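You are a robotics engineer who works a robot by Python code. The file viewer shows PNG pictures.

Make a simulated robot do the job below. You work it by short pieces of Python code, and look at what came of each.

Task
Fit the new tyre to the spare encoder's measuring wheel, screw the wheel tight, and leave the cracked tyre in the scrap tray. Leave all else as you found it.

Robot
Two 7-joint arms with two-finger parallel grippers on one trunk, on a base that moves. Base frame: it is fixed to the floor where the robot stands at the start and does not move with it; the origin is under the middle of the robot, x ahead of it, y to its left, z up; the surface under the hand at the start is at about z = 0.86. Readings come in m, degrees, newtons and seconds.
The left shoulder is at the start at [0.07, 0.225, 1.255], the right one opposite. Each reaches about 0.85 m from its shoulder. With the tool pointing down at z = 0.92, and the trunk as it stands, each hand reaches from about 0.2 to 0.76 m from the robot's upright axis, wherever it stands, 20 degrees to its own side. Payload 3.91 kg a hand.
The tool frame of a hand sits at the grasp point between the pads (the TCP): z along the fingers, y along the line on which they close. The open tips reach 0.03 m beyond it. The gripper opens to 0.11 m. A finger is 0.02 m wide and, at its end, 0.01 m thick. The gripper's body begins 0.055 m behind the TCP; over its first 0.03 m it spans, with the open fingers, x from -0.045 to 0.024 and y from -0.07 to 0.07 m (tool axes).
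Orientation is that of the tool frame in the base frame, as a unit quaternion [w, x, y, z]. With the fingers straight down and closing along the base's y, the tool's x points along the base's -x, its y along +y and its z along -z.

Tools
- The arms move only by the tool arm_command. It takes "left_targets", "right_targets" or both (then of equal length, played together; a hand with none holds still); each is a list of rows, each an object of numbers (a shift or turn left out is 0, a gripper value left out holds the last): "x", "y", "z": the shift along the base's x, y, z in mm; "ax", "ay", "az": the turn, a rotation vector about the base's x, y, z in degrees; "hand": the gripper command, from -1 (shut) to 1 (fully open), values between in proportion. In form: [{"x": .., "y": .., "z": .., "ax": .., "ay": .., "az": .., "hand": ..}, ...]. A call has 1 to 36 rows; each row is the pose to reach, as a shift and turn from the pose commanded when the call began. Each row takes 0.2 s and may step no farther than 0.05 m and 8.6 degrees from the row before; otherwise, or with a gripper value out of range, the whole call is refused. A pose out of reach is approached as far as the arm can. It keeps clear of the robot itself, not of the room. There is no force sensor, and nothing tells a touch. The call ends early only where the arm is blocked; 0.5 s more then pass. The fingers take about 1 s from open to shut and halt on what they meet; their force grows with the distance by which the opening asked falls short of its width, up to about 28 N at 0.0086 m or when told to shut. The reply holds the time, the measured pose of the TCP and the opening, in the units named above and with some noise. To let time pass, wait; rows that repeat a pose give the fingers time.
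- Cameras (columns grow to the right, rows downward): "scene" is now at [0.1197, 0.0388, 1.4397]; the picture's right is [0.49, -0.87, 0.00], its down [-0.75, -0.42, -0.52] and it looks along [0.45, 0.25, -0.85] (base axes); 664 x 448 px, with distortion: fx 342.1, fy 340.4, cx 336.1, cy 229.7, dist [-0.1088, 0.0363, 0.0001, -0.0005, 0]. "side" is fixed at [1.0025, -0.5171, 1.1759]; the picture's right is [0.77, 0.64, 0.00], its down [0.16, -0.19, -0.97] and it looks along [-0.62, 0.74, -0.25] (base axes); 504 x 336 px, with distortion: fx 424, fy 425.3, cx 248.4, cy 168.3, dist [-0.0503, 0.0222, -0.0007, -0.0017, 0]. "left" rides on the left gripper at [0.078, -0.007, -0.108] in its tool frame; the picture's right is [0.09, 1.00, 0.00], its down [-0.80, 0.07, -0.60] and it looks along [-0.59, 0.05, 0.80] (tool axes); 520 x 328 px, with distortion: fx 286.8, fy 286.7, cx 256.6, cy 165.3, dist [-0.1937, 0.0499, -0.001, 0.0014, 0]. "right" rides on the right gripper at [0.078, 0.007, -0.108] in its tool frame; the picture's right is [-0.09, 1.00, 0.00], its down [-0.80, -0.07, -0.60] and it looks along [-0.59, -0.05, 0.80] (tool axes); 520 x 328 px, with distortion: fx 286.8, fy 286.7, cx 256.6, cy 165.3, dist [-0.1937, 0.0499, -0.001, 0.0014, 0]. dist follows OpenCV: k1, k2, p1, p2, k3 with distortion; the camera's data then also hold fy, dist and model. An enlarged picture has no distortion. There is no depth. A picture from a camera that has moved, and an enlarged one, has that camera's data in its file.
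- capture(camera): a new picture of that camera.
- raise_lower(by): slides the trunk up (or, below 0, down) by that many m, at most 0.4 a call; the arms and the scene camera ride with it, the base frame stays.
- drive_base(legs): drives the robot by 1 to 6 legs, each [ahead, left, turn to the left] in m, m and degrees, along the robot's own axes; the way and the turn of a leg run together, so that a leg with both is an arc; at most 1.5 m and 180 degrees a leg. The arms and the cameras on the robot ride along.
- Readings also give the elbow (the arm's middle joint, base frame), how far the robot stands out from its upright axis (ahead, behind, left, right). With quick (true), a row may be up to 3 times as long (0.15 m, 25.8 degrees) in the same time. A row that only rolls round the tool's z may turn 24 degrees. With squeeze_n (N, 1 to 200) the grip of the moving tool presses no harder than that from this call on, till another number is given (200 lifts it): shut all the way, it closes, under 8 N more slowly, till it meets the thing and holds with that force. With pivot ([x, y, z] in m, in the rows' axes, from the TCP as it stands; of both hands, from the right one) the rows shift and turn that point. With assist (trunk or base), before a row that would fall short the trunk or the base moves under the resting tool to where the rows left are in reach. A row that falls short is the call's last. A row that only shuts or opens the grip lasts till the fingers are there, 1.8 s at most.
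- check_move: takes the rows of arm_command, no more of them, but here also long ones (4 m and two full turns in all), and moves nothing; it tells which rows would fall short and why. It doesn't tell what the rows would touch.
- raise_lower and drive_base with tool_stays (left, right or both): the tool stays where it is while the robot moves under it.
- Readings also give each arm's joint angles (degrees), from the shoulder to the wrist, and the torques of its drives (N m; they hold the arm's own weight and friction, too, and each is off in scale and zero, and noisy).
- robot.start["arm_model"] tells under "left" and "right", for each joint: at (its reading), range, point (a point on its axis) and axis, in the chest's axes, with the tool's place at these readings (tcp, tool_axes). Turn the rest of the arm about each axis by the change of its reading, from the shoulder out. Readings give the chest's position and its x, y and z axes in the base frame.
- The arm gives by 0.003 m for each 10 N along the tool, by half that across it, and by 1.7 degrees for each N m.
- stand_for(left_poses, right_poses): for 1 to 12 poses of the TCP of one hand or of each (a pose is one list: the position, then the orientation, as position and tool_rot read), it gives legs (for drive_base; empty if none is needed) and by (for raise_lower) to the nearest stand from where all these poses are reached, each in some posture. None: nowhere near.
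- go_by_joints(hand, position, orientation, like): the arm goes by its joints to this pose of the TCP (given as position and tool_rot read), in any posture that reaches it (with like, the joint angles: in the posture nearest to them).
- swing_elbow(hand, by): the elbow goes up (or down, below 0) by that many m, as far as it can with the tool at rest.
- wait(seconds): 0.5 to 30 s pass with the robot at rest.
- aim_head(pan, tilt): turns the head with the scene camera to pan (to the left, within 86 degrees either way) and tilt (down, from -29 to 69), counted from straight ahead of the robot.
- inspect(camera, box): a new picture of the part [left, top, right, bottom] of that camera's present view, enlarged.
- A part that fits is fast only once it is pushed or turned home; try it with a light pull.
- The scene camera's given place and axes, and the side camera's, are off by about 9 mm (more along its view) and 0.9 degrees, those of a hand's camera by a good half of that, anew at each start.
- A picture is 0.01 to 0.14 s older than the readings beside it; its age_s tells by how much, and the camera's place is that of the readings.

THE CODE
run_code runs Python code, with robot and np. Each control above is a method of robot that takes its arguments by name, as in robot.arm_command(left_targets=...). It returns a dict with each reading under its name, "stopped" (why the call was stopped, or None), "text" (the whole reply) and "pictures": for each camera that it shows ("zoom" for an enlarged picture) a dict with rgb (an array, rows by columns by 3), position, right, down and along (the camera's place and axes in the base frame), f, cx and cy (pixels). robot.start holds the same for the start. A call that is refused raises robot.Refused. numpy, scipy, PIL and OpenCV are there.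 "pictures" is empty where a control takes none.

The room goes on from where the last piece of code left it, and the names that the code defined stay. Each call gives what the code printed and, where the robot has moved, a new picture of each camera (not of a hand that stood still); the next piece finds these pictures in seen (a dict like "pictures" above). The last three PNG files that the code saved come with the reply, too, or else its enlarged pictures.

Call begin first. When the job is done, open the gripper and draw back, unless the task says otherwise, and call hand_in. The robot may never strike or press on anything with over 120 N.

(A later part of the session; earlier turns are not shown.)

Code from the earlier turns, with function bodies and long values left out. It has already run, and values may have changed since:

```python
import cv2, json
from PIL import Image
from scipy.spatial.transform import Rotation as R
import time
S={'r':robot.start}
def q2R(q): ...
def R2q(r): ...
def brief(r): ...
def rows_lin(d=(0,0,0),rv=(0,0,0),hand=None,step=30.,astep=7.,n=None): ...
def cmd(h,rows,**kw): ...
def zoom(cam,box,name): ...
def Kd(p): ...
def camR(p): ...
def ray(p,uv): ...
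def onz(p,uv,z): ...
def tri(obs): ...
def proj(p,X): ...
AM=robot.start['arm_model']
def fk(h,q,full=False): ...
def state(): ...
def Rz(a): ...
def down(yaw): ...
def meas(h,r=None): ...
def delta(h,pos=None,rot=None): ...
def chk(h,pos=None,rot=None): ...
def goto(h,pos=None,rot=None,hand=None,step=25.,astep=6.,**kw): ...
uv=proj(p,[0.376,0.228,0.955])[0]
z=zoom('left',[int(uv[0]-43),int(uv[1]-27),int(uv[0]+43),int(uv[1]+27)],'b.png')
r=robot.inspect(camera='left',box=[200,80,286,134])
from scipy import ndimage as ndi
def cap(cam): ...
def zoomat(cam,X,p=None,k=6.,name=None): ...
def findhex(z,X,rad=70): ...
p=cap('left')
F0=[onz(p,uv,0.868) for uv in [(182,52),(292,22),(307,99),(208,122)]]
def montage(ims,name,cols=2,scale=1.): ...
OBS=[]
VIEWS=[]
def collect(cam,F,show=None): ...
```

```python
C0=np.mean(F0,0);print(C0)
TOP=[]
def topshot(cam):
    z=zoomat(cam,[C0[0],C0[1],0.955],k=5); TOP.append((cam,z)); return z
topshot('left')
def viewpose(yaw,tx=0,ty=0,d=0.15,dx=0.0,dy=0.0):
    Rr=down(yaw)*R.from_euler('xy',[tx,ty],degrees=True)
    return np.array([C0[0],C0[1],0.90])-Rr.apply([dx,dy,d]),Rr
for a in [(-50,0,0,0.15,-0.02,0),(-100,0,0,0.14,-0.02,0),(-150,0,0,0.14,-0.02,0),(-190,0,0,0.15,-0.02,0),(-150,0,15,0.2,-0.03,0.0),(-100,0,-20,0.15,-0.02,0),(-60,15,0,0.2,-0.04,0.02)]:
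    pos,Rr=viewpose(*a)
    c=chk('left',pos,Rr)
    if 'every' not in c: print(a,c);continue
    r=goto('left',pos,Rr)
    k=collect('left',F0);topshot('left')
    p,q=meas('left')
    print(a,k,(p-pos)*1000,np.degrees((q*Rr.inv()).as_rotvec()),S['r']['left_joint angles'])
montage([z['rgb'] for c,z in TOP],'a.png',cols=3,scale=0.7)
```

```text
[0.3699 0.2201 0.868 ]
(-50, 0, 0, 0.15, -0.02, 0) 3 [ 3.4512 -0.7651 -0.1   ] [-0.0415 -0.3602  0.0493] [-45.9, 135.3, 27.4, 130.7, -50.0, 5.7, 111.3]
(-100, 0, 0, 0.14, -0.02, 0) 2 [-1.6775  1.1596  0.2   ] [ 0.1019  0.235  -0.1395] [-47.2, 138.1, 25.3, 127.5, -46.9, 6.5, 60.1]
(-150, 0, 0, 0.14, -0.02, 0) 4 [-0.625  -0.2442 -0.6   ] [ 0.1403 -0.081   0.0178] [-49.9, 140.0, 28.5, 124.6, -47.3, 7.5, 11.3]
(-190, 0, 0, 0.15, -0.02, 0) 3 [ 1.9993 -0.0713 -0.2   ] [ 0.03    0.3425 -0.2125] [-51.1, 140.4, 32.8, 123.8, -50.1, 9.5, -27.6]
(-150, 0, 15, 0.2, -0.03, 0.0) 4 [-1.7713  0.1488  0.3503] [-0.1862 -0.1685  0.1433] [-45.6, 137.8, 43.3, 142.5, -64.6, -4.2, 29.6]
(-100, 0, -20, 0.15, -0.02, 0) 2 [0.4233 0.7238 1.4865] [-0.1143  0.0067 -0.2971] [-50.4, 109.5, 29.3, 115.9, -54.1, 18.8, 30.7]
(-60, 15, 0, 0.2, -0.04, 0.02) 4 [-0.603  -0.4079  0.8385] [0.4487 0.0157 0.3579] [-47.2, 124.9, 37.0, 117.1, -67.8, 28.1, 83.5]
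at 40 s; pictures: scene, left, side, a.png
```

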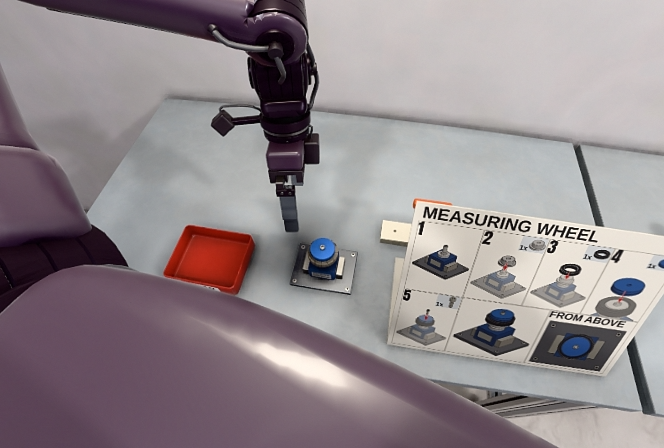

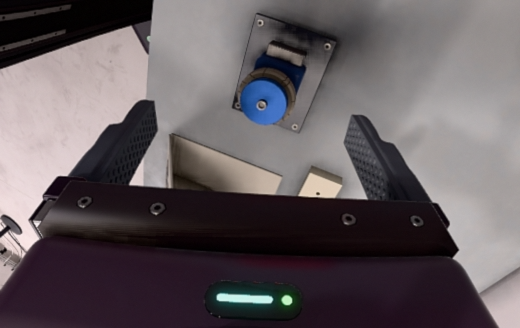

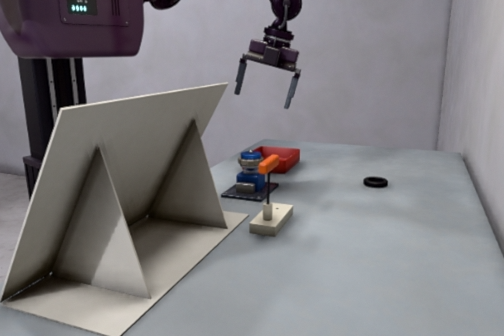

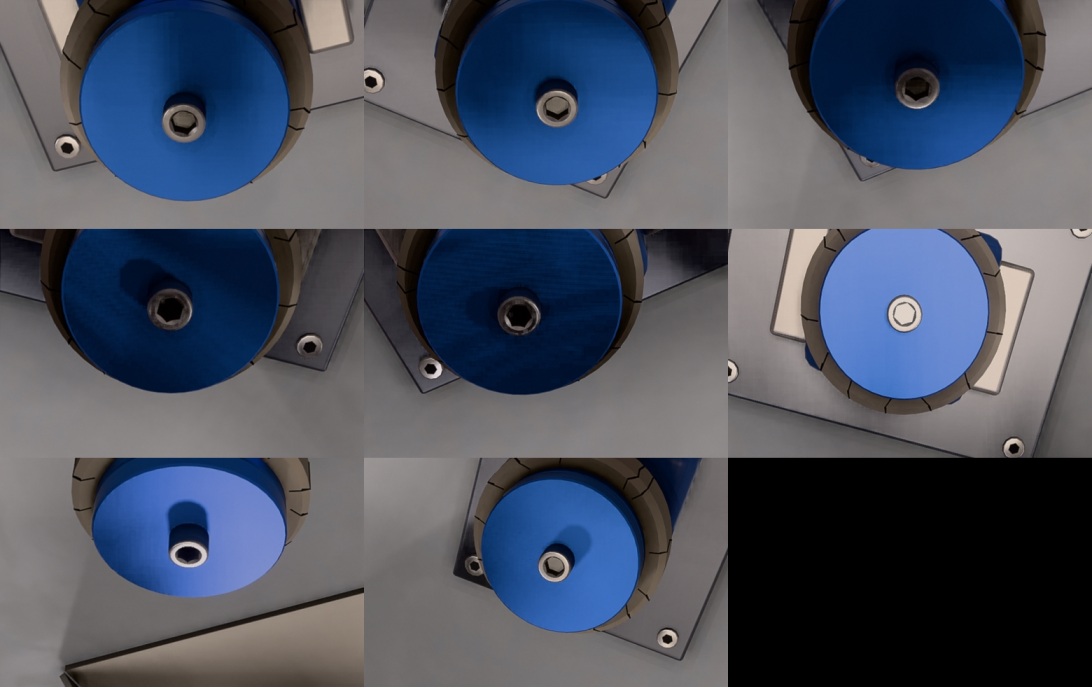

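```python
from scipy.optimize import least_squares
CAL={'left':np.zeros(6),'right':np.zeros(6),'scene':np.zeros(6),'side':np.zeros(6)}
def fix(p,cam,c=None):
    c=CAL[cam] if c is None else c
    Rc=camR(p); U,_,Vt=np.linalg.svd(Rc);Rc=U@Vt
    q=dict(p); q['position']=np.array(p['position'])+Rc@c[3:6]
    Rn=Rc@R.from_rotvec(c[:3]).as_matrix()
    q['right'],q['down'],q['along']=Rn[:,0],Rn[:,1],Rn[:,2]
    return q
def ba(cams,F,obs):
    def unpack(x): return {c:x[6*i:6*i+6] for i,c in enumerate(cams)},x[6*len(cams):].reshape(-1,3)
    def res(x):
        cs,Fs=unpack(x);out=[]
        for cam,v,j,z,uv in obs:
            if cam not in cs: continue
            q=fix(z,cam,cs[cam]); dist=np.linalg.norm(Fs[j]-q['position'])
            out+=list((proj(q,Fs[j])[0]-uv)*dist/z['f']*1000)
        for c in cams: out+=list(cs[c][:3]/0.01*0.1)+list(cs[c][3:]/0.005*0.1)
        return np.array(out)
    x0=np.concatenate([CAL[c] for c in cams]+[np.array(F).ravel()])
    s=least_squares(res,x0,loss='soft_l1',f_scale=0.3,x_scale=1e-3)
    cs,Fs=unpack(s.x); rr=res(s.x)[:-6*len(cams)].reshape(-1,2)
    return cs,Fs,rr
cs,F1,rr=ba(['left'],F0,OBS)
print(cs,F1,np.sqrt((rr**2).mean()))
for o,e in zip(OBS,rr): print(o[1],o[2],e)
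print([np.linalg.norm(F1[i]-F1[(i+1)%4]) for i in range(4)],F1.mean(0))
```

```text
{'left': array([ 0.0012, -0.0147,  0.0042,  0.0066,  0.0065, -0.0057])} [[0.3541 0.1559 0.8681]
 [0.3168 0.2626 0.8686]
 [0.3949 0.29   0.8683]
 [0.4322 0.1832 0.8678]] 0.20835685045698785
0 0 [-0.1285 -0.096 ]
0 1 [-0.2154  0.0326]
0 2 [-0.0273  0.2274]
0 3 [-0.1545 -0.0263]
1 0 [0.1443 0.0847]
1 1 [0.1153 0.0314]
1 2 [0.3281 0.2304]
2 2 [-0.2241 -0.1219]
2 3 [0.0194 0.162 ]
3 0 [0.0792 0.1377]
3 1 [-0.0402  0.0802]
3 2 [-0.0315 -0.0259]
3 3 [-0.1685 -0.052 ]
4 1 [0.2029 0.2886]
4 2 [ 0.2617 -0.0543]
4 3 [-0.0783 -0.1501]
5 0 [-0.187  -0.0229]
5 1 [-0.0786 -0.2498]
5 2 [0.0993 0.1019]
5 3 [-0.2416  0.2652]
6 1 [ 0.3799 -0.1396]
6 3 [0.8776 0.1384]
7 0 [ 0.1415 -0.0436]
7 1 [-0.2409 -0.2006]
7 2 [-0.118 -0.391]
7 3 [ 0.0221 -0.1682]
[np.float64(0.11307629080265551), np.float64(0.08267050211726701), np.float64(0.11307394533765416), np.float64(0.08267635840531855)] [0.3745 0.2229 0.8682]
at 40 s; pictures: none, as the robot has not moved
```

```python
CAL['left']=cs['left']
def circ(c,r,n=90,a0=0,a1=360):
    a=np.radians(np.linspace(a0,a1,n)); return np.c_[c[0]+r*np.cos(a),c[1]+r*np.sin(a),np.full(n,c[2])]
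def draw(im,q,X,col=(255,0,0),k=1,closed=False):
    uv=(proj(q,X)+0.5)*k-0.5
    cv2.polylines(im,[np.round(uv*16).astype(np.int32)],closed,col,1,cv2.LINE_AA,4)
def edgepts(q,c,r,span=200,w=6,n=50,far=True):
    az=np.degrees(np.arctan2(c[1]-q['position'][1],c[0]-q['position'][0]))+(0 if far else 180)
    X=circ(c,r,n,az-span/2,az+span/2);Xo=circ(c,r+1e-4,n,az-span/2,az+span/2)
    uv=proj(q,X);t=np.gradient(uv,axis=0);nn=np.c_[t[:,1],-t[:,0]];nn/=np.linalg.norm(nn,axis=1)[:,None]
    im=cv2.GaussianBlur(np.sqrt(q['rgb'].astype(np.float32)),(0,0),0.8);out=[]
    s=np.arange(-w,w+0.01,0.25);H,W=im.shape[:2]
    for u,m in zip(uv,nn):
        P=u+s[:,None]*m
        if P.min()<1 or P[:,0].max()>W-2 or P[:,1].max()>H-2: continue
        pr=np.stack([ndi.map_coordinates(im[...,k],[P[:,1],P[:,0]],order=1) for k in range(3)],1)
        g=np.linalg.norm(np.gradient(pr,axis=0),axis=1);g=ndi.gaussian_filter1d(g,2);i=g.argmax()
        if 0<i<len(s)-1: out.append(P[i])
    return np.array(out)
def rays(q,uvs):
    K,d=Kd(q); n=cv2.undistortPointsIter(np.array(uvs,float).reshape(-1,1,2),K,d,None,None,(3,50,1e-9))[:,0]
    return np.c_[n,np.ones(len(n))]@camR(q).T
def fitcirc(qs,c,r,ws=(14,8,4),span=200,fixz=False,fixr=False,far=True):
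    x=np.array([*c,r],float)
    for w in ws:
        E=[(q,edgepts(q,x[:3],x[3],span,w,far=far)) for q in qs];E=[(q['position'],rays(q,e)) for q,e in E if len(e)]
        x0=x.copy()
        def res(x):
            out=[]
            for o,V in E:
                P=o+V*((x[2]-o[2])/V[:,2])[:,None]; out+=list((np.hypot(P[:,0]-x[0],P[:,1]-x[1])-x[3])*1000)
            out+=[(x[2]-c[2])*(1e6 if fixz else 1),(x[3]-r)*(1e6 if fixr else 1)]
            return np.array(out)
        s=least_squares(res,x,loss='cauchy',f_scale=0.2,x_scale=1e-3);x=s.x
    return x,np.median(np.abs(s.fun))
Q=[fix(z,c) for c,z in TOP]
man=[(184,122),(557-364,107),(917-728,88),(170,310-229),(519-364,315-229),(904-728,313-229),(188,554-458),(555-364,567-458)]
X,e=tri([(q,np.array(u)/0.7) for q,u in zip(Q,man)]);print(X,e)
head,m=fitcirc(Q,X,0.0042,ws=(6,4));print('head',head,m)
cov,m=fitcirc(Q,X-[0,0,0.005],0.021);print('cover',cov,m)
ims=[]
for q in Q:
    im=q['rgb'].copy();draw(im,q,circ(head[:3],head[3]));draw(im,q,circ(cov[:3],cov[3]),(0,255,0));ims.append(im)
montage(ims,'a.png',cols=3,scale=0.8)
```

```text
[0.3749 0.2229 0.9588] [1.05, 0.8, 0.45, 0.95, 0.83, 0.59, 0.28, 0.94]
head [0.3746 0.2228 0.958  0.004 ] 0.2452794825319503
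cover [0.3748 0.2228 0.9522 0.0243] 0.2603350314459175
at 40 s; pictures: a.png
```

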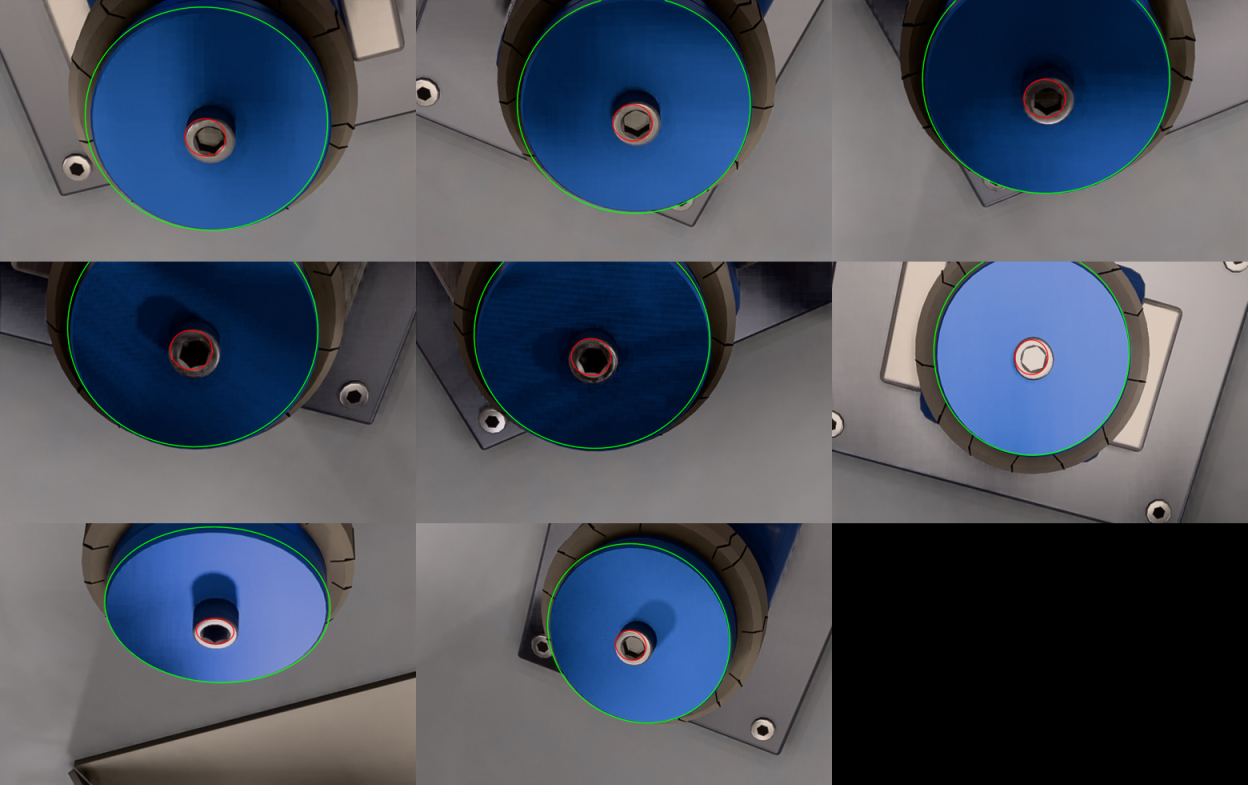

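```python
def ba2(cams,F,obs,tops,circs,ws=(14,8,5,4),free=None):
    cs={c:CAL[c].copy() for c in cams};F=np.array(F);circs=[np.array(c,float) for c in circs]
    nc=6*len(cams);nf=F.size
    for w in ws:
        E=[]
        for cam,z in tops:
            if cam not in cs: continue
            q=fix(z,cam,cs[cam])
            for k,c in enumerate(circs):
                if k==1 and w>8: continue
                e=edgepts(q,c[:3],c[3],200,w if k==0 else min(w,5),n=30)
                if len(e): E.append((cam,z,k,e))
        def unpack(x): return {c:x[6*i:6*i+6] for i,c in enumerate(cams)},x[nc:nc+nf].reshape(-1,3),x[nc+nf:].reshape(-1,4)
        def res(x):
            cs,Fs,Cs=unpack(x);out=[]
            for cam,v,j,z,uv in obs:
                if cam not in cs: continue
                q=fix(z,cam,cs[cam]); dist=np.linalg.norm(Fs[j]-q['position'])
                out+=list((proj(q,Fs[j])[0]-uv)*dist/z['f']*1000)
            for cam,z,k,e in E:
                q=fix(z,cam,cs[cam]);o=q['position'];V=rays(q,e);c=Cs[k]
                P=o+V*((c[2]-o[2])/V[:,2])[:,None]; out+=list((np.hypot(P[:,0]-c[0],P[:,1]-c[1])-c[3])*1000*0.35)
            out+=list((Cs[0][:2]-Cs[1][:2])*1000)+[(Cs[1][3]-0.005)*100,(Cs[1][2]-Cs[0][2]-0.006)*100]
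            for c in cams: out+=list(cs[c][:3]/0.01*0.1)+list(cs[c][3:]/0.005*0.1)
            return np.array(out)
        x0=np.concatenate([cs[c] for c in cams]+[F.ravel(),np.ravel(circs)])
        s=least_squares(res,x0,loss='soft_l1',f_scale=0.2,x_scale=1e-3)
        cs,F,circs=unpack(s.x)
    n=sum(o[0] in cs for o in obs)
    return cs,F,circs,s.fun[:2*n].reshape(-1,2),s.fun[2*n:]
cs,F1,CC,rr,re=ba2(['left'],F1,OBS,TOP,[[0.3748,0.2228,0.9525,0.024],[0.3748,0.2228,0.9585,0.005]])
print(cs,F1,F1.mean(0),CC,np.sqrt((rr**2).mean()),np.median(abs(re))/0.35)
CAL['left']=cs['left']
Q=[fix(z,c) for c,z in TOP];ims=[]
for q in Q:
    im=q['rgb'].copy();draw(im,q,circ(CC[1][:3],CC[1][3]));draw(im,q,circ(CC[0][:3],CC[0][3]),(0,255,0));ims.append(im)
montage(ims,'a.png',cols=3,scale=0.8)
```

```text
{'left': array([-0.0022, -0.0053, -0.0008,  0.004 ,  0.004 , -0.0025])} [[0.3548 0.1565 0.8677]
 [0.317  0.2617 0.8681]
 [0.394  0.2895 0.8676]
 [0.4318 0.1843 0.8675]] [0.3744 0.223  0.8677] [[0.3744 0.223  0.9512 0.0238]
 [0.3745 0.2231 0.9574 0.0047]] 0.28909870962420037 0.13583216322290634
at 40 s; pictures: a.png
```

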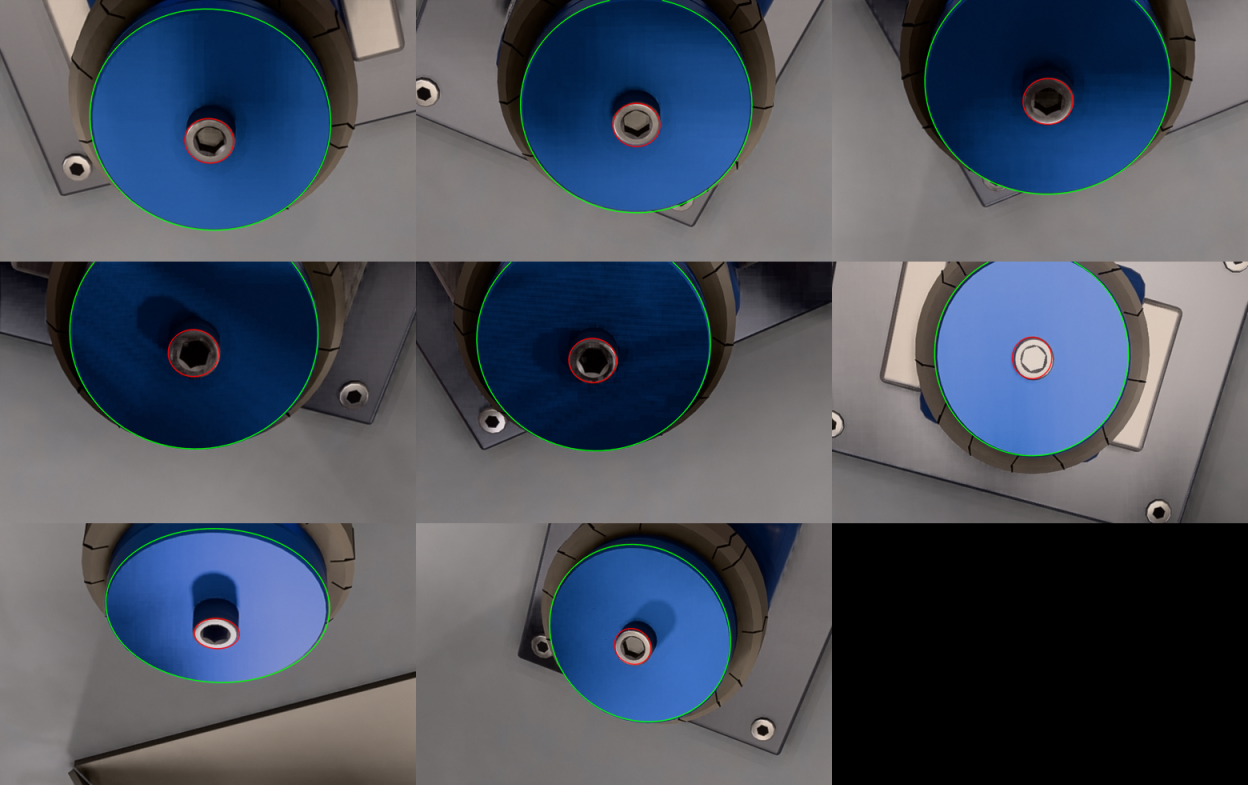

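```python
AX=np.array([0.3744,0.2230])
TH=np.degrees(np.arctan2(*(F1[2]+F1[3]-F1[0]-F1[1])[1::-1]));print(TH)
U=np.array([np.cos(np.radians(TH)),np.sin(np.radians(TH)),0]);V=np.array([-U[1],U[0],0])
def uvz(u,v,z): return u*U+v*V+np.array([0,0,z])
pos=uvz(0.56,0.03,1.10);print(pos,chk('left',pos,down(TH-90)))
r=goto('left',pos,down(TH-90));state();brief(S['r'])
KV=[]
p=cap('left')
KV.append(fix(zoomat('left',[0.545,0.10,0.93],p,k=2.2,name='a.png'),'left'))
```

```text
19.852058610165077
[0.5165 0.2184 1.1   ] every row is in reach
t 43.2 stopped None
left [0.5171, 0.2194, 1.0974] [-0.001, 0.575, 0.818, -0.003] 0.1099 [-58.3, 146.4, 44.7, 96.6, -60.8, 23.1, 78.1]
right [0.3013, -0.4211, 1.2897] [-0.002, -0.002, 1.0, 0.0] 0.11 [25.2, 135.0, -10.8, 124.1, -81.0, 44.0, 112.9]
at 43 s; pictures: scene, left, side, a.png
```

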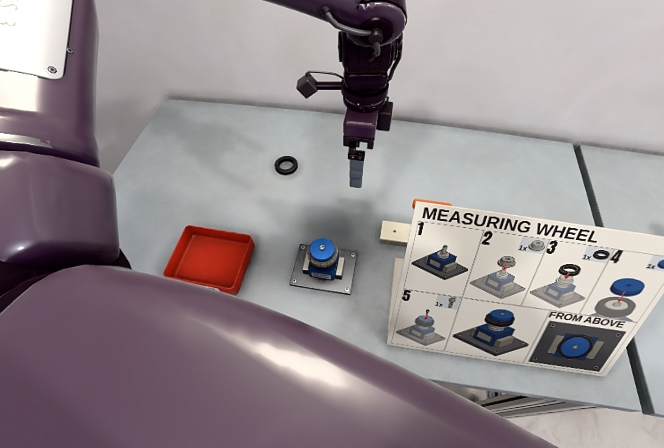

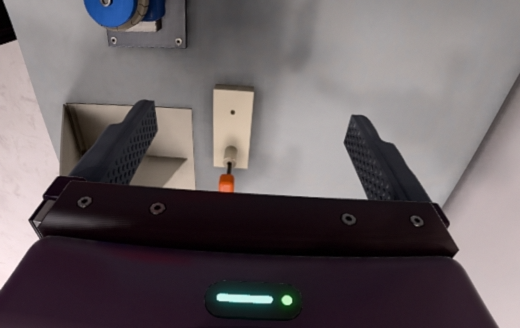

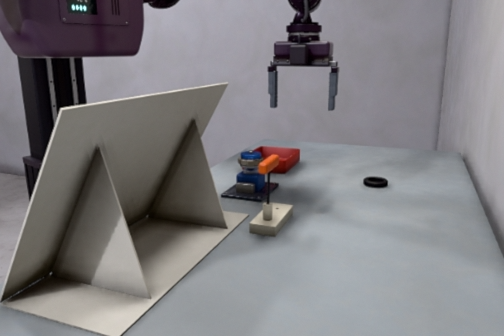

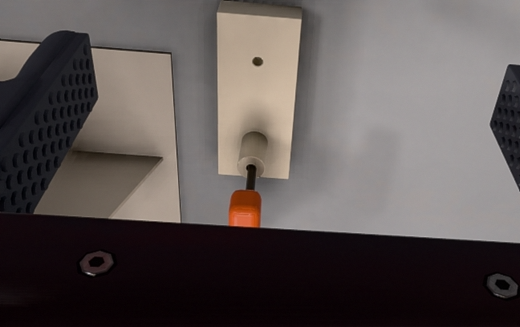

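```python
def shot(cam,X,k,name=None): return fix(zoomat(cam,X,None,k,name),cam)
KV.append(shot('left',[0.535,0.115,0.89],3.5))
Rr=down(TH-90)*R.from_euler('y',-20,degrees=True); pos=uvz(0.56,0.03,1.07)
print(chk('left',pos,Rr)); goto('left',pos,Rr);state()
KV.append(shot('left',[0.545,0.10,0.94],1.8))
KV.append(shot('left',[0.535,0.115,0.89],3.5))
Rr=down(TH-160); pos=uvz(0.58,-0.06,1.10)
c=chk('left',pos,Rr);print(c)
if 'every' in c:
    goto('left',pos,Rr);state()
    KV.append(shot('left',[0.545,0.10,0.94],1.8))
    KV.append(shot('left',[0.535,0.115,0.89],3.5))
montage([q['rgb'] for q in KV],'a.png')
brief(S['r'])
```

```text
every row is in reach
left hand would fall short: row 4, 5, 6 (row 4: joint 1, 2 at its end (1 is at the shoulder); short by 0.012 m and 8.0 degrees; another posture of the arm reaches the last pose; with assist the robot looks for a place from which the rows are in reach)
t 45.7 stopped None
left [0.5155, 0.2172, 1.0701] [0.144, 0.566, 0.806, -0.096] 0.1099 [-58.6, 131.7, 39.6, 103.0, -40.4, 19.9, 75.1]
right [0.3012, -0.4206, 1.2899] [-0.002, -0.002, 1.0, -0.001] 0.11 [25.0, 135.1, -10.7, 124.0, -81.1, 44.2, 112.8]
at 46 s; pictures: scene, left, side, a.png
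```

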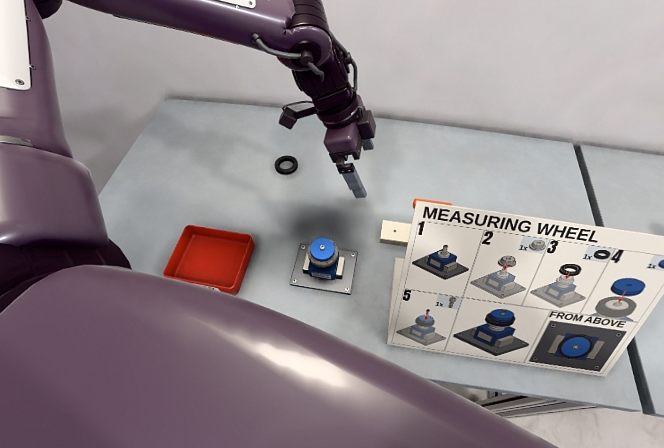

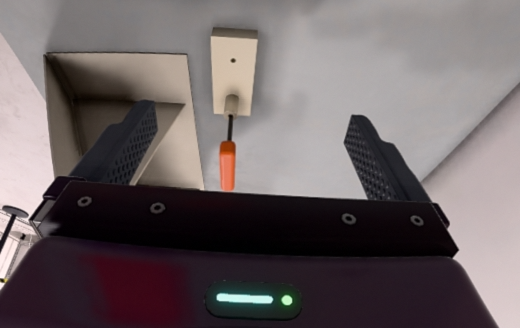

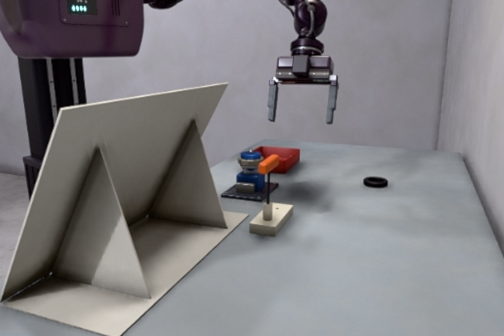

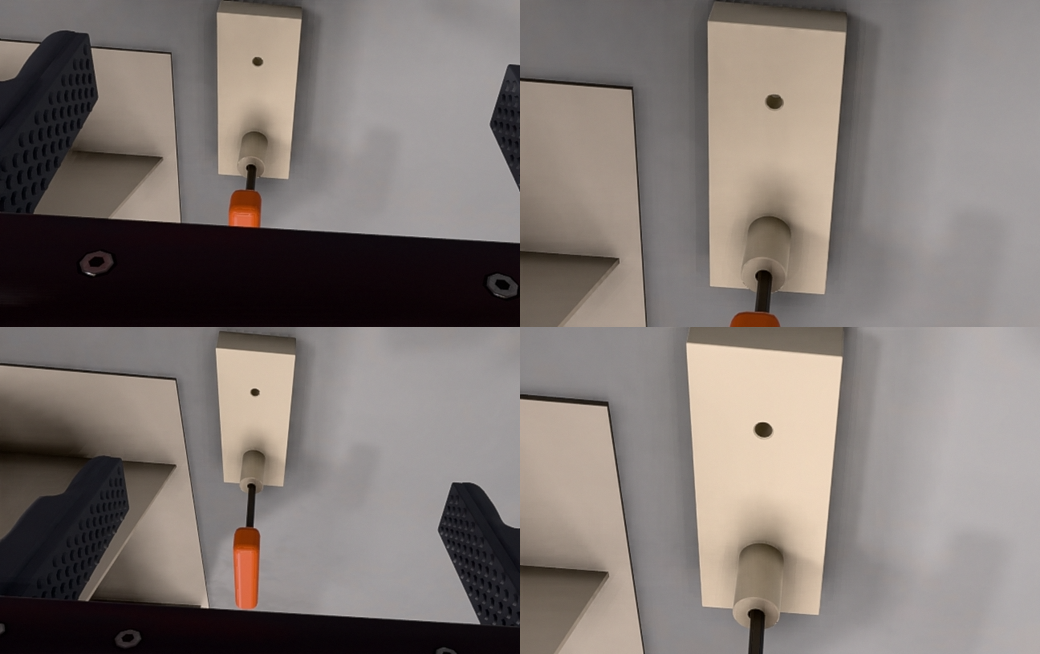

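```python
def ik(h,pos,rot,chest,q0,w=0.0):
    lo,hi=np.array(AM[h]['range']).T
    Rm=rot.as_matrix();p=np.array(pos)-np.array(chest)
    def res(q):
        pp,Rt=fk(h,q)
        return np.r_[(pp-p)*100,R.from_matrix(Rt@Rm.T).as_rotvec()*20,w*(q-q0)]
    s=least_squares(res,np.clip(q0,lo+1e-3,hi-1e-3),bounds=(lo,hi),max_nfev=80)
    return s.x,np.linalg.norm(s.fun[:6])
def sols(h,pos,rot,chest,n=25,seed=0,skip7=False):
    rng=np.random.default_rng(seed);lo,hi=np.array(AM[h]['range']).T;out=[]
    for i in range(n):
        q,e=ik(h,pos,rot,chest,rng.uniform(lo,hi))
        if e<0.02:
            m=np.minimum(q-lo,hi-q); el=fk(h,q,True)[2][3]+chest
            out.append((m[:6].min() if skip7 else m.min(),q,el))
    out.sort(key=lambda a:-a[0]);return out
def holdrot(az,tilt):
    # tool points along azimuth az, tilt degrees below level, camera on top
    return down(az)*R.from_euler('y',-(90-tilt),degrees=True)
print(holdrot(-70,20).as_matrix())
for cz in (1.25,1.35):
    ch=np.array([0.002,0,cz]);print('chest',cz)
    for name,h,pos,rot in [('Rturn','right',[*AX,1.07],down(90)),('Rkey','right',[0.55,0.075,1.0],down(TH+90)),('Lhold-70','left',[*AX,0.935],holdrot(-70,25)),('Lhold-40','left',[*AX,0.935],holdrot(-40,25)),('Ldown','left',[*AX,0.96],down(-70))]:
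        ss=sols(h,pos,rot,ch,14,skip7=True)
        for m,q,el in ss[:3]: print(name,round(m),q.round(0),el.round(2))
```

```text
[[-0.117   0.9397  0.3214]
 [ 0.3214  0.342  -0.883 ]
 [-0.9397  0.     -0.342 ]]
chest 1.25
Rkey 5 [ 115.  -18. -137.   60.  -49.   46.   65.] [ 0.33 -0.12  1.36]
Rkey 1 [  99.  -14. -107.   44.  -83.   20.   38.] [ 0.35 -0.13  1.29]
Rkey 0 [  98.  -14. -106.   43.  -84.   19.   37.] [ 0.35 -0.13  1.29]
Lhold-70 28 [-35.  65.  12. 116. -43.  28.  32.] [0.02 0.5  1.14]
Lhold-70 27 [-29.  55.  15. 115. -57.  24.  27.] [0.   0.47 1.1 ]
Lhold-70 26 [ 33.  92. -75. 118.  -6.  33.  47.] [0.08 0.52 1.25]
Lhold-40 15 [-36.  16.  29. 129. -61.  -6.  25.] [-0.09  0.31  1.01]
Lhold-40 14 [-45. 106. -24. 130.  39.   0.  61.] [0.13 0.51 1.29]
Lhold-40 13 [  46.   96. -104.  131.   21.    3.   54.] [0.06 0.52 1.25]
Ldown 13 [-53. 132.  40. 127. -59.   7.  90.] [0.25 0.44 1.37]
Ldown 2 [  97.   59. -103.  124.  -82.   -1.   85.] [0.24 0.47 1.27]
Ldown 2 [-42. 145.  24. 128. -42.  12.  95.] [0.25 0.39 1.43]
chest 1.35
Rkey 6 [  85.  -17. -108.   35.  -77.   11.   34.] [ 0.35 -0.12  1.32]
Rkey 3 [ 100.  -20. -139.   52.  -50.   38.   61.] [ 0.34 -0.11  1.38]
Rkey 0 [  47.  -23.   -8.   44.  -66. -100.  -22.] [ 0.28 -0.11  1.18]
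Lhold-70 43 [-15.  66. -22. 101. -32.  31.  24.] [0.05 0.49 1.22]
Lhold-70 42 [ 21.  78. -72. 102.  -5.  34.  38.] [0.1  0.51 1.28]
Lhold-70 21 [-19.  44.   3.  97. -63.  19.   8.] [0.02 0.43 1.14]
Lhold-40 30 [ 19.  79. -87. 114.  29.   7.  50.] [0.09 0.51 1.28]
Lhold-40 30 [-36.  66. -19. 114.   6.  10.  38.] [0.01 0.49 1.24]
Lhold-40 26 [-40.  60. -12. 115.  -1.  10.  35.] [-0.01  0.48  1.22]
Ldown 10 [ 75.  57. -98. 115. -74. -16.  76.] [0.24 0.46 1.3 ]
Ldown 5 [ 65.  57. -86. 114. -79. -19.  75.] [0.23 0.46 1.28]
Ldown 2 [-64. 144.  28. 119. -40.  -1.  91.] [0.3  0.39 1.44]
at 46 s; pictures: none, as the robot has not moved
```

```python
def holdrot(az,tilt): return down(az+180)*R.from_euler('y',(90-tilt),degrees=True)
print(holdrot(-70,20).as_matrix())
def w2t(p): return np.array([np.dot(p[:2],U[:2]),np.dot(p[:2],V[:2]),p[2]])
enc=w2t([*AX,0]);key=w2t([0.55,0.075,0]);ty=w2t([0.59,0.465,0]);tr=w2t([0.275,0.445,0]);print(enc,key,ty,tr)
t0=time.time()
for ub,vb,cz in [(0,0.10,1.35),(0,0.17,1.35),(0,0.17,1.42),(0,0.24,1.35),(-0.05,0.17,1.35)]:
    ch=np.array([ub,vb,cz]);print('---',ch)
    for name,h,pos,rot in [('Rturn','right',enc+[0,0,1.07],down(0)),('Rlow','right',enc+[0,0,0.96],down(0)),('Rkey','right',key+[0,0,1.0],down(90)),('Lhold-90','left',enc+[0,0,0.935],holdrot(-90,25)),('Lhold-65','left',enc+[0,0,0.935],holdrot(-65,25)),('Ldown','left',enc+[0,0,0.96],down(-70)),('Ltyre','left',ty+[0,0,0.89],down(-70))]:
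        ss=sols(h,pos,rot,ch,12,skip7=True)
        for m,q,el in ss[:1]: print(name,round(m),q.round(0),el.round(2))
print(time.time()-t0)
```

```text
[[ 0.117  -0.9397  0.3214]
 [-0.3214 -0.342  -0.883 ]
 [ 0.9397 -0.     -0.342 ]]
[0.4279 0.0826 0.    ] [ 0.5428 -0.1162  0.    ] [0.7128 0.237  0.    ] [0.4098 0.3252 0.    ]
--- [0.   0.1  1.35]
Rturn 14 [ 124.    3. -133.  104.  -43.   24. -172.] [ 0.32 -0.13  1.51]
Rlow 7 [  79.   15. -100.   89.  -77.  -10.  164.] [ 0.36 -0.19  1.29]
Rkey 10 [  89.   35. -105.   77.  -74.    3.   43.] [ 0.32 -0.28  1.34]
Lhold-90 42 [  33.   37.  -63.   86.  -42.   18. -155.] [0.21 0.49 1.15]
Lhold-65 44 [   4.   31.  -38.  100.  -31.   -6. -159.] [0.1  0.47 1.09]
Ldown 14 [ 104.   -3. -133.   91.  -46.   13.  114.] [0.36 0.29 1.41]
--- [0.   0.17 1.35]
Rturn 6 [ 100.   28. -105.  107.  -78.    5.  168.] [ 0.34 -0.18  1.39]
Rlow 19 [  91.   24. -116.   99.  -65.   -3.  164.] [ 0.35 -0.16  1.35]
Rkey 8 [  87.   43. -102.   76.  -76.    1.   33.] [ 0.3  -0.25  1.33]
Lhold-90 54 [  48.   31.  -87.   85.  -23.   18. -141.] [0.27 0.53 1.17]
Lhold-65 47 [  14.   28.  -55.   97.  -20.  -10. -154.] [0.15 0.52 1.09]
Ldown 8 [ 103.  -15. -132.   80.  -46.   19.  118.] [0.35 0.3  1.4 ]
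--- [0.   0.17 1.42]
Rturn 16 [  96.   25. -114.  103.  -68.    1.  166.] [ 0.34 -0.17  1.44]
Rlow 22 [  79.   23. -114.   90.  -62.  -10.  157.] [ 0.34 -0.16  1.36]
Rkey 14 [ 77.  40. -99.  68. -70.  -3.  29.] [ 0.3  -0.23  1.36]
Lhold-90 47 [  47.   24.  -95.   71.  -14.   25. -142.] [0.27 0.5  1.23]
Lhold-65 51 [  29.   28.  -81.   83.   -1.    1. -144.] [0.2  0.52 1.18]
Ldown 10 [ 67.  -6. -98.  61. -74. -17.  86.] [0.34 0.34 1.3 ]
--- [0.   0.24 1.35]
Rturn 15 [ 111.   38. -119.  113.  -69.    9.  162.] [ 0.3  -0.16  1.43]
Rlow 22 [  94.   35. -121.  104.  -62.   -3.  157.] [ 0.32 -0.15  1.36]
Rkey 10 [  89.   49. -106.   72.  -74.    4.   24.] [ 0.28 -0.2   1.34]
Lhold-90 40 [  37.   17.  -69.   76.  -37.    8. -153.] [0.25 0.53 1.12]
Lhold-65 44 [  27.   21.  -72.   90.   -9.  -13. -147.] [0.2  0.55 1.1 ]
Ldown 4 [  77.  -19. -100.   52.  -78.   -6.   92.] [0.34 0.35 1.28]
--- [-0.05  0.17  1.35]
Rturn 14 [ 107.   22. -116.   96.  -70.   14.  163.] [ 0.29 -0.15  1.42]
Rlow 17 [  88.   21. -112.   87.  -67.   -0.  156.] [ 0.3  -0.15  1.33]
Rkey 10 [  89.   33. -108.   58.  -74.    9.   27.] [ 0.28 -0.2   1.34]
Lhold-90 49 [  57.   26.  -96.   74.  -16.   26. -134.] [0.25 0.51 1.2 ]
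Lhold-65 52 [  32.   29.  -71.   89.  -13.   -3. -141.] [0.17 0.52 1.13]
Ldown 9 [  95.  -14. -127.   65.  -56.   20.  103.] [0.3  0.31 1.36]
33.63934397697449
at 46 s; pictures: none, as the robot has not moved
```

```python
r=goto('left',[0.40,0.42,1.18],down(TH-90));brief(r)
r=robot.aim_head(pan=75,tilt=60)
Image.fromarray(cap('scene')['rgb']).save('a.png')
r=robot.aim_head(pan=20,tilt=62)
```

```text
t 49.1 stopped None
left [0.4033, 0.4205, 1.1819] [0.0, 0.574, 0.819, -0.002] 0.1099 [-10.8, 121.9, 6.5, 111.0, -72.0, 27.0, 50.2]
right [0.3007, -0.42, 1.2899] [-0.001, -0.002, 1.0, -0.001] 0.11 [24.8, 135.0, -10.6, 123.9, -80.9, 44.1, 112.9]
at 52 s; pictures: scene, left, side, a.png
```

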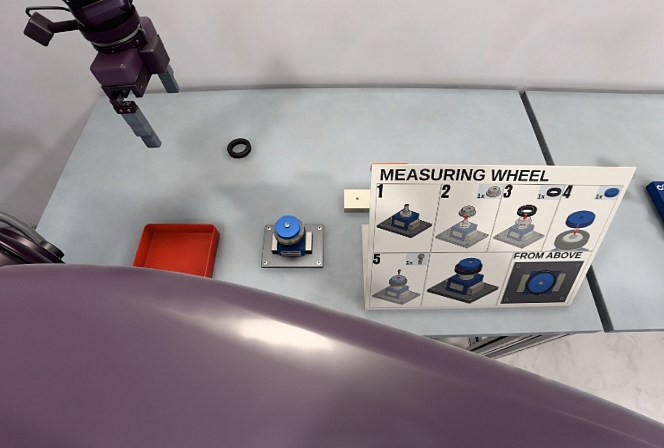

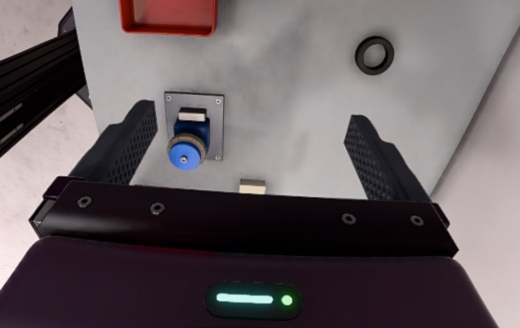

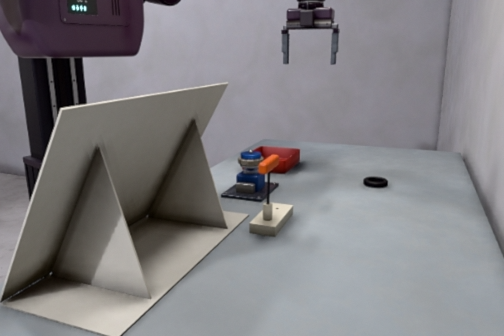

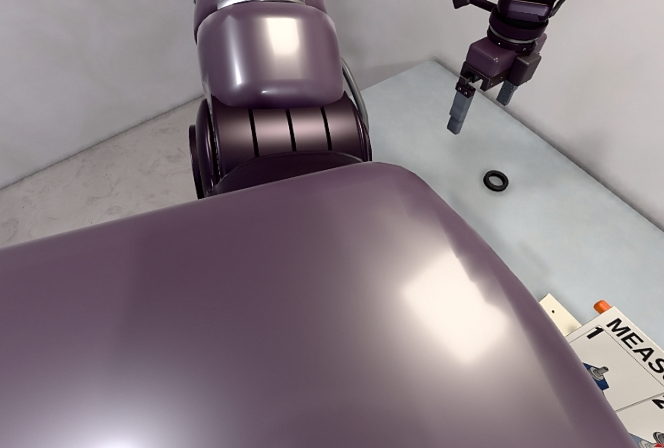

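```python
r=robot.raise_lower(by=0.045)
r=robot.drive_base(legs=[[0,0,TH],[0,0.13,0]]);S['r']=r;print(r['text'])
r=robot.aim_head(pan=-5,tilt=58)
```

```text
t: 56.4
left_position: [0.1939, 0.6524, 1.2271]
left_tool_rot: [0.001, 0.426, 0.905, -0.003]
left_gripper_width: 0.1099
left_joint angles: [-10.8, 122.3, 6.3, 111.1, -71.7, 27.3, 50.4]
left_joint torques: [10.32, 10.87, 7.36, -2.62, 0.04, 0.01, 0.17]
left_elbow: [-0.089, 0.6092, 1.5551]
right_position: [0.38, -0.1721, 1.3368]
right_tool_rot: [0.001, -0.174, 0.985, -0.001]
right_gripper_width: 0.11
right_joint angles: [24.8, 135.3, -10.7, 123.9, -80.6, 44.3, 112.9]
right_joint torques: [3.31, 10.58, 5.68, -5.2, -0.05, -0.18, 0.0]
right_elbow: [0.1042, -0.289, 1.5995]
trunk travel left (down, up): [-0.894, 0.046]
robot x, y, heading: [-0.0419, 0.116, 19.7]
stands out: [0.473, 0.265, 0.559, 0.512]
chest position: [-0.0411, 0.1236, 1.3993]
chest axes: [[0.9415, 0.337, -0.0024], [-0.337, 0.9415, -0.0021], [0.0015, 0.0028, 1.0]]
head pan, tilt: [20.1, 62.0]
at 58 s; pictures: scene, right, left, side
```

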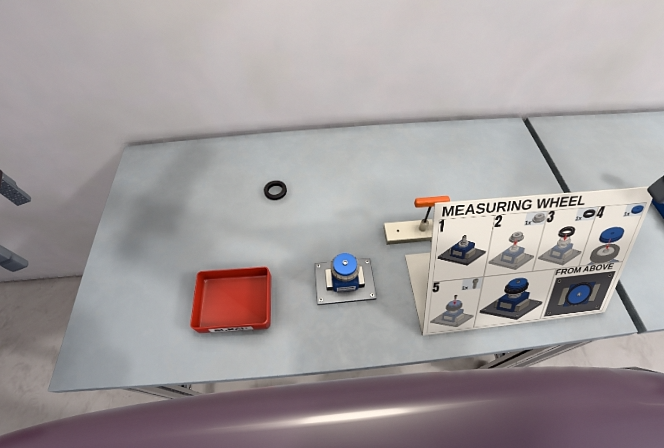

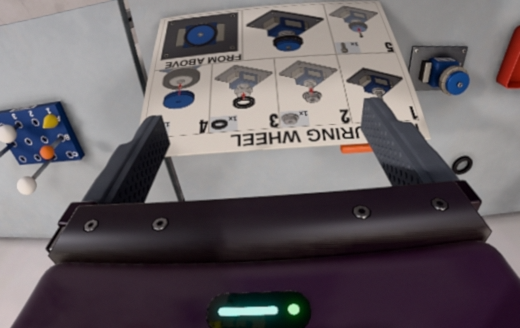

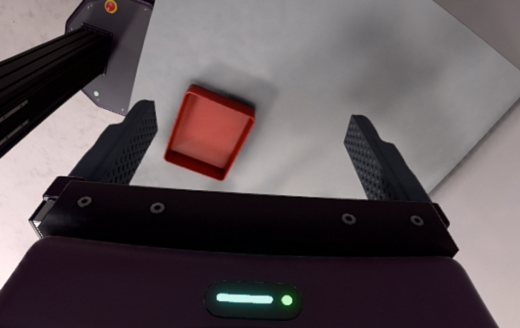

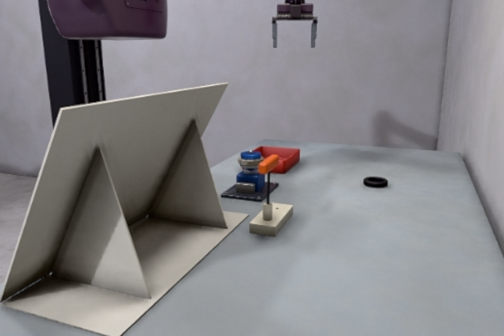

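```python
def ikw(h,pos,rot,q0=None):
    r=S['r'];C=R.from_matrix(np.array(r['chest axes']).T)
    p=C.inv().apply(np.array(pos)-np.array(r['chest position']))
    if q0 is None: return sols(h,p,C.inv()*rot,np.zeros(3),14)
    return ik(h,p,C.inv()*rot,np.zeros(3),np.array(q0,float),w=0.001)
pos=uvz(0.45,0.0,1.26)
for m,q,el in ikw('right',pos,down(TH+90))[:4]: print(m,q.round(0),el)
try:
    r=robot.go_by_joints(hand='right',position=list(pos),orientation=R2q(down(TH+90)),like=[135,15,-125,100,-55,40,90]);S['r']=r;brief(r);print(r['right_elbow'])
except robot.Refused as e: print(e)
```

```text
0.322343769354859 [ 123.   33. -107.  106.  -84.   26.   70.] [ 0.2898 -0.3741  0.1371]
1.4210854715202004e-14 [-58. 147.  73. 106. -84.  26.  70.] [ 0.2903 -0.3747  0.1357]
1.4210854715202004e-14 [-58. 147.  73. 106. -84.  26.  70.] [ 0.2903 -0.3747  0.1357]
t 62.1 stopped None
left [0.194, 0.6526, 1.2269] [0.001, 0.426, 0.905, -0.002] 0.1099 [-10.3, 122.1, 6.2, 111.5, -72.0, 27.1, 50.5]
right [0.4226, 0.1529, 1.2609] [0.001, 0.818, -0.576, -0.002] 0.11 [135.1, 29.5, -122.1, 109.5, -70.2, 33.7, 74.8]
[0.326, -0.1269, 1.5876]
at 62 s; pictures: scene, right, side
```

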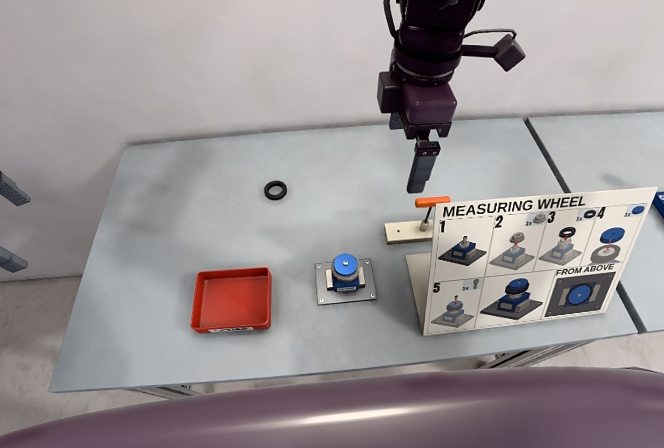

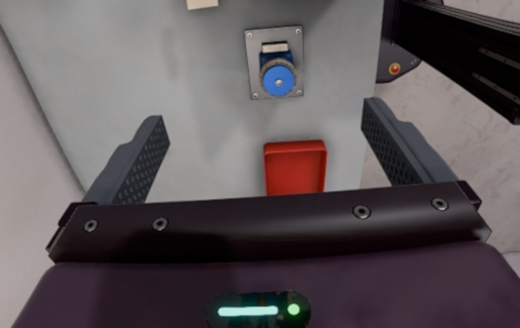

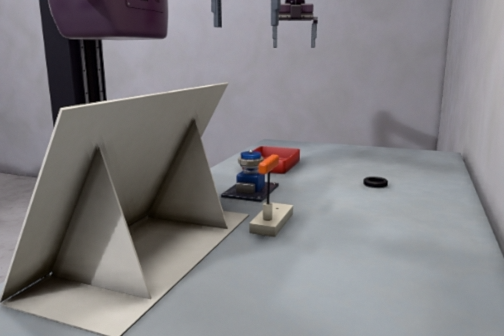

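```python
C0=np.array([*AX,0.868])
r=goto('right',[AX[0],AX[1],1.20],down(TH+90))
r=goto('right',[AX[0],AX[1],1.08],down(TH+90));brief(r);print(r['right_elbow'])
print(collect('right',F1,'a.png'));topshot('right')
```

```text
t 65.8 stopped None
left [0.1947, 0.6514, 1.2265] [0.001, 0.426, 0.905, -0.002] 0.1099 [-10.3, 122.0, 6.1, 111.7, -71.9, 26.9, 50.6]
right [0.3753, 0.2209, 1.0775] [0.001, 0.82, -0.572, 0.003] 0.11 [111.4, 13.6, -126.2, 105.6, -55.3, 11.9, 88.4]
[0.3809, -0.0241, 1.4971]
2
at 66 s; pictures: scene, right, side, a.png
```

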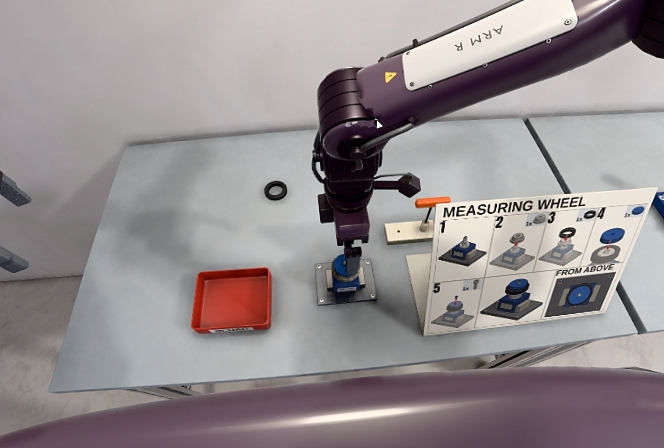

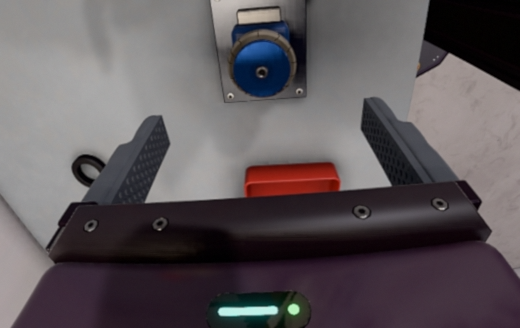

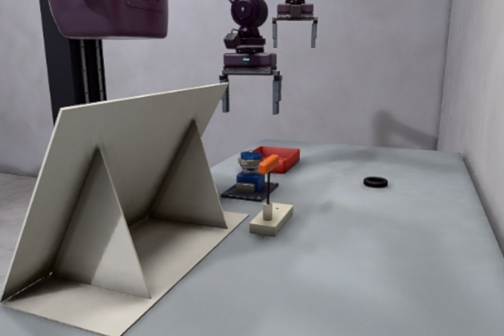

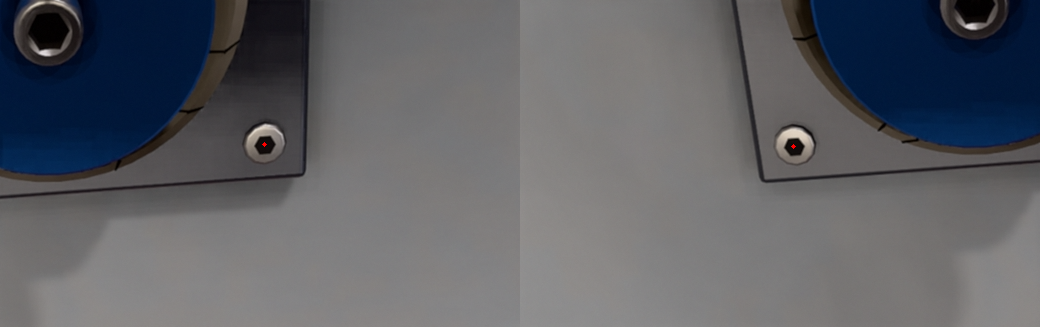

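```python
for a in [(TH+30,0,0,0.15,-0.02,0),(TH+90,0,0,0.15,0,0),(TH+150,0,0,0.15,-0.02,0),(TH+200,0,0,0.14,-0.025,0),(TH+250,0,0,0.14,-0.025,0),(TH+300,0,0,0.15,-0.02,0),(TH+270,0,12,0.2,-0.03,0.0),(TH+200,0,-15,0.16,-0.02,0),(TH+200,0,0,0.22,-0.05,0.02)]:
    pos,Rr=viewpose(*a)
    c=chk('right',pos,Rr)
    if 'every' not in c: print(a,c);continue
    r=goto('right',pos,Rr)
    k=collect('right',F1);topshot('right')
    p,q=meas('right')
    print(np.round(a,2),k,(p-pos)*1000,np.degrees((q*Rr.inv()).as_rotvec()),S['r']['right_joint angles'])
cs,F2,rr=ba(['right'],F1,OBS);print(cs,F2,np.sqrt((rr**2).mean()))
CAL['right']=cs['right']
c=F2.mean(0)
cs,F2,CC2,rr,re=ba2(['right'],F2,OBS,TOP,[[c[0],c[1],c[2]+0.0835,0.0238],[c[0],c[1],c[2]+0.0897,0.0047]])
print(cs,F2,F2.mean(0),CC2,np.sqrt((rr**2).mean()),np.median(abs(re))/0.35)
CAL['right']=cs['right']
ims=[]
for q in [fix(z,c) for c,z in TOP if c=='right']:
    im=q['rgb'].copy();draw(im,q,circ(CC2[1][:3],CC2[1][3]));draw(im,q,circ(CC2[0][:3],CC2[0][3]),(0,255,0));ims.append(im)
montage(ims,'a.png',cols=3,scale=0.8)
```

```text
[49.85  0.    0.    0.15 -0.02  0.  ] 4 [-0.1047  0.2876 -0.1   ] [ 0.2561 -0.0073 -0.0537] [101.2, 19.2, -119.8, 106.7, -61.7, 2.7, 145.3]
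[109.85   0.     0.     0.15   0.     0.  ] 2 [-1.  -1.1  0.3] [ 0.3093 -0.3572 -0.0614] [108.1, 12.7, -127.6, 104.0, -53.5, 9.1, 88.5]
[169.85   0.     0.     0.15  -0.02   0.  ] 3 [ 0.6129  1.5238 -0.2   ] [-0.4667 -0.0736 -0.0645] [107.9, 12.6, -128.5, 100.4, -53.7, 11.2, 25.3]
[219.85   0.     0.     0.14  -0.02   0.  ] 4 [-0.9925 -1.3202 -0.3   ] [ 0.039  -0.1077  0.1337] [106.5, 9.6, -128.9, 97.3, -52.4, 11.6, -24.2]
[269.85   0.     0.     0.14  -0.02   0.  ] 2 [ 1.3354 -0.0999  1.5   ] [-0.3242  0.0004 -0.0141] [107.6, 6.2, -129.5, 98.2, -51.0, 12.4, -70.2]
[319.85   0.     0.     0.15  -0.02   0.  ] 3 [-0.6124  1.0047 -1.7   ] [-0.391   0.2649 -0.1999] [110.3, 7.0, -130.6, 103.4, -49.1, 11.8, -116.6]
[289.85   0.    12.     0.2   -0.03   0.  ] 3 [-0.6559 -2.5894 -0.2669] [ 0.2827 -0.4298  0.253 ] [113.3, 27.9, -125.4, 113.1, -48.0, 10.9, -96.9]
[219.85   0.   -15.     0.16  -0.02   0.  ] 3 [1.0778 1.384  0.3282] [ 0.0276  0.0463 -0.1   ] [97.1, -0.8, -122.5, 67.2, -72.7, 29.9, -44.0]
[219.85   0.     0.     0.22  -0.05   0.02] 4 [-1.6689  0.3056 -1.    ] [-0.1077 -0.039   0.1337] [105.7, 11.3, -112.3, 92.9, -70.0, 14.2, -29.0]
{'right': array([ 0.0042, -0.0018, -0.0069, -0.0028,  0.0062,  0.0047])} [[0.3571 0.1588 0.8739]
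 [0.3196 0.2615 0.8721]
 [0.395  0.2889 0.8724]
 [0.4325 0.1858 0.8723]] 0.781009128893955
{'right': array([ 0.0027,  0.0034, -0.0211, -0.0029,  0.0058,  0.0035])} [[0.3581 0.1579 0.8722]
 [0.3187 0.2608 0.8712]
 [0.3942 0.2896 0.8712]
 [0.4336 0.1864 0.871 ]] [0.3762 0.2237 0.8714] [[0.3764 0.2235 0.9546 0.0235]
 [0.3764 0.2235 0.9605 0.0048]] 0.8150662355097631 0.23752434198462055
at 91 s; pictures: scene, right, side, a.png
```

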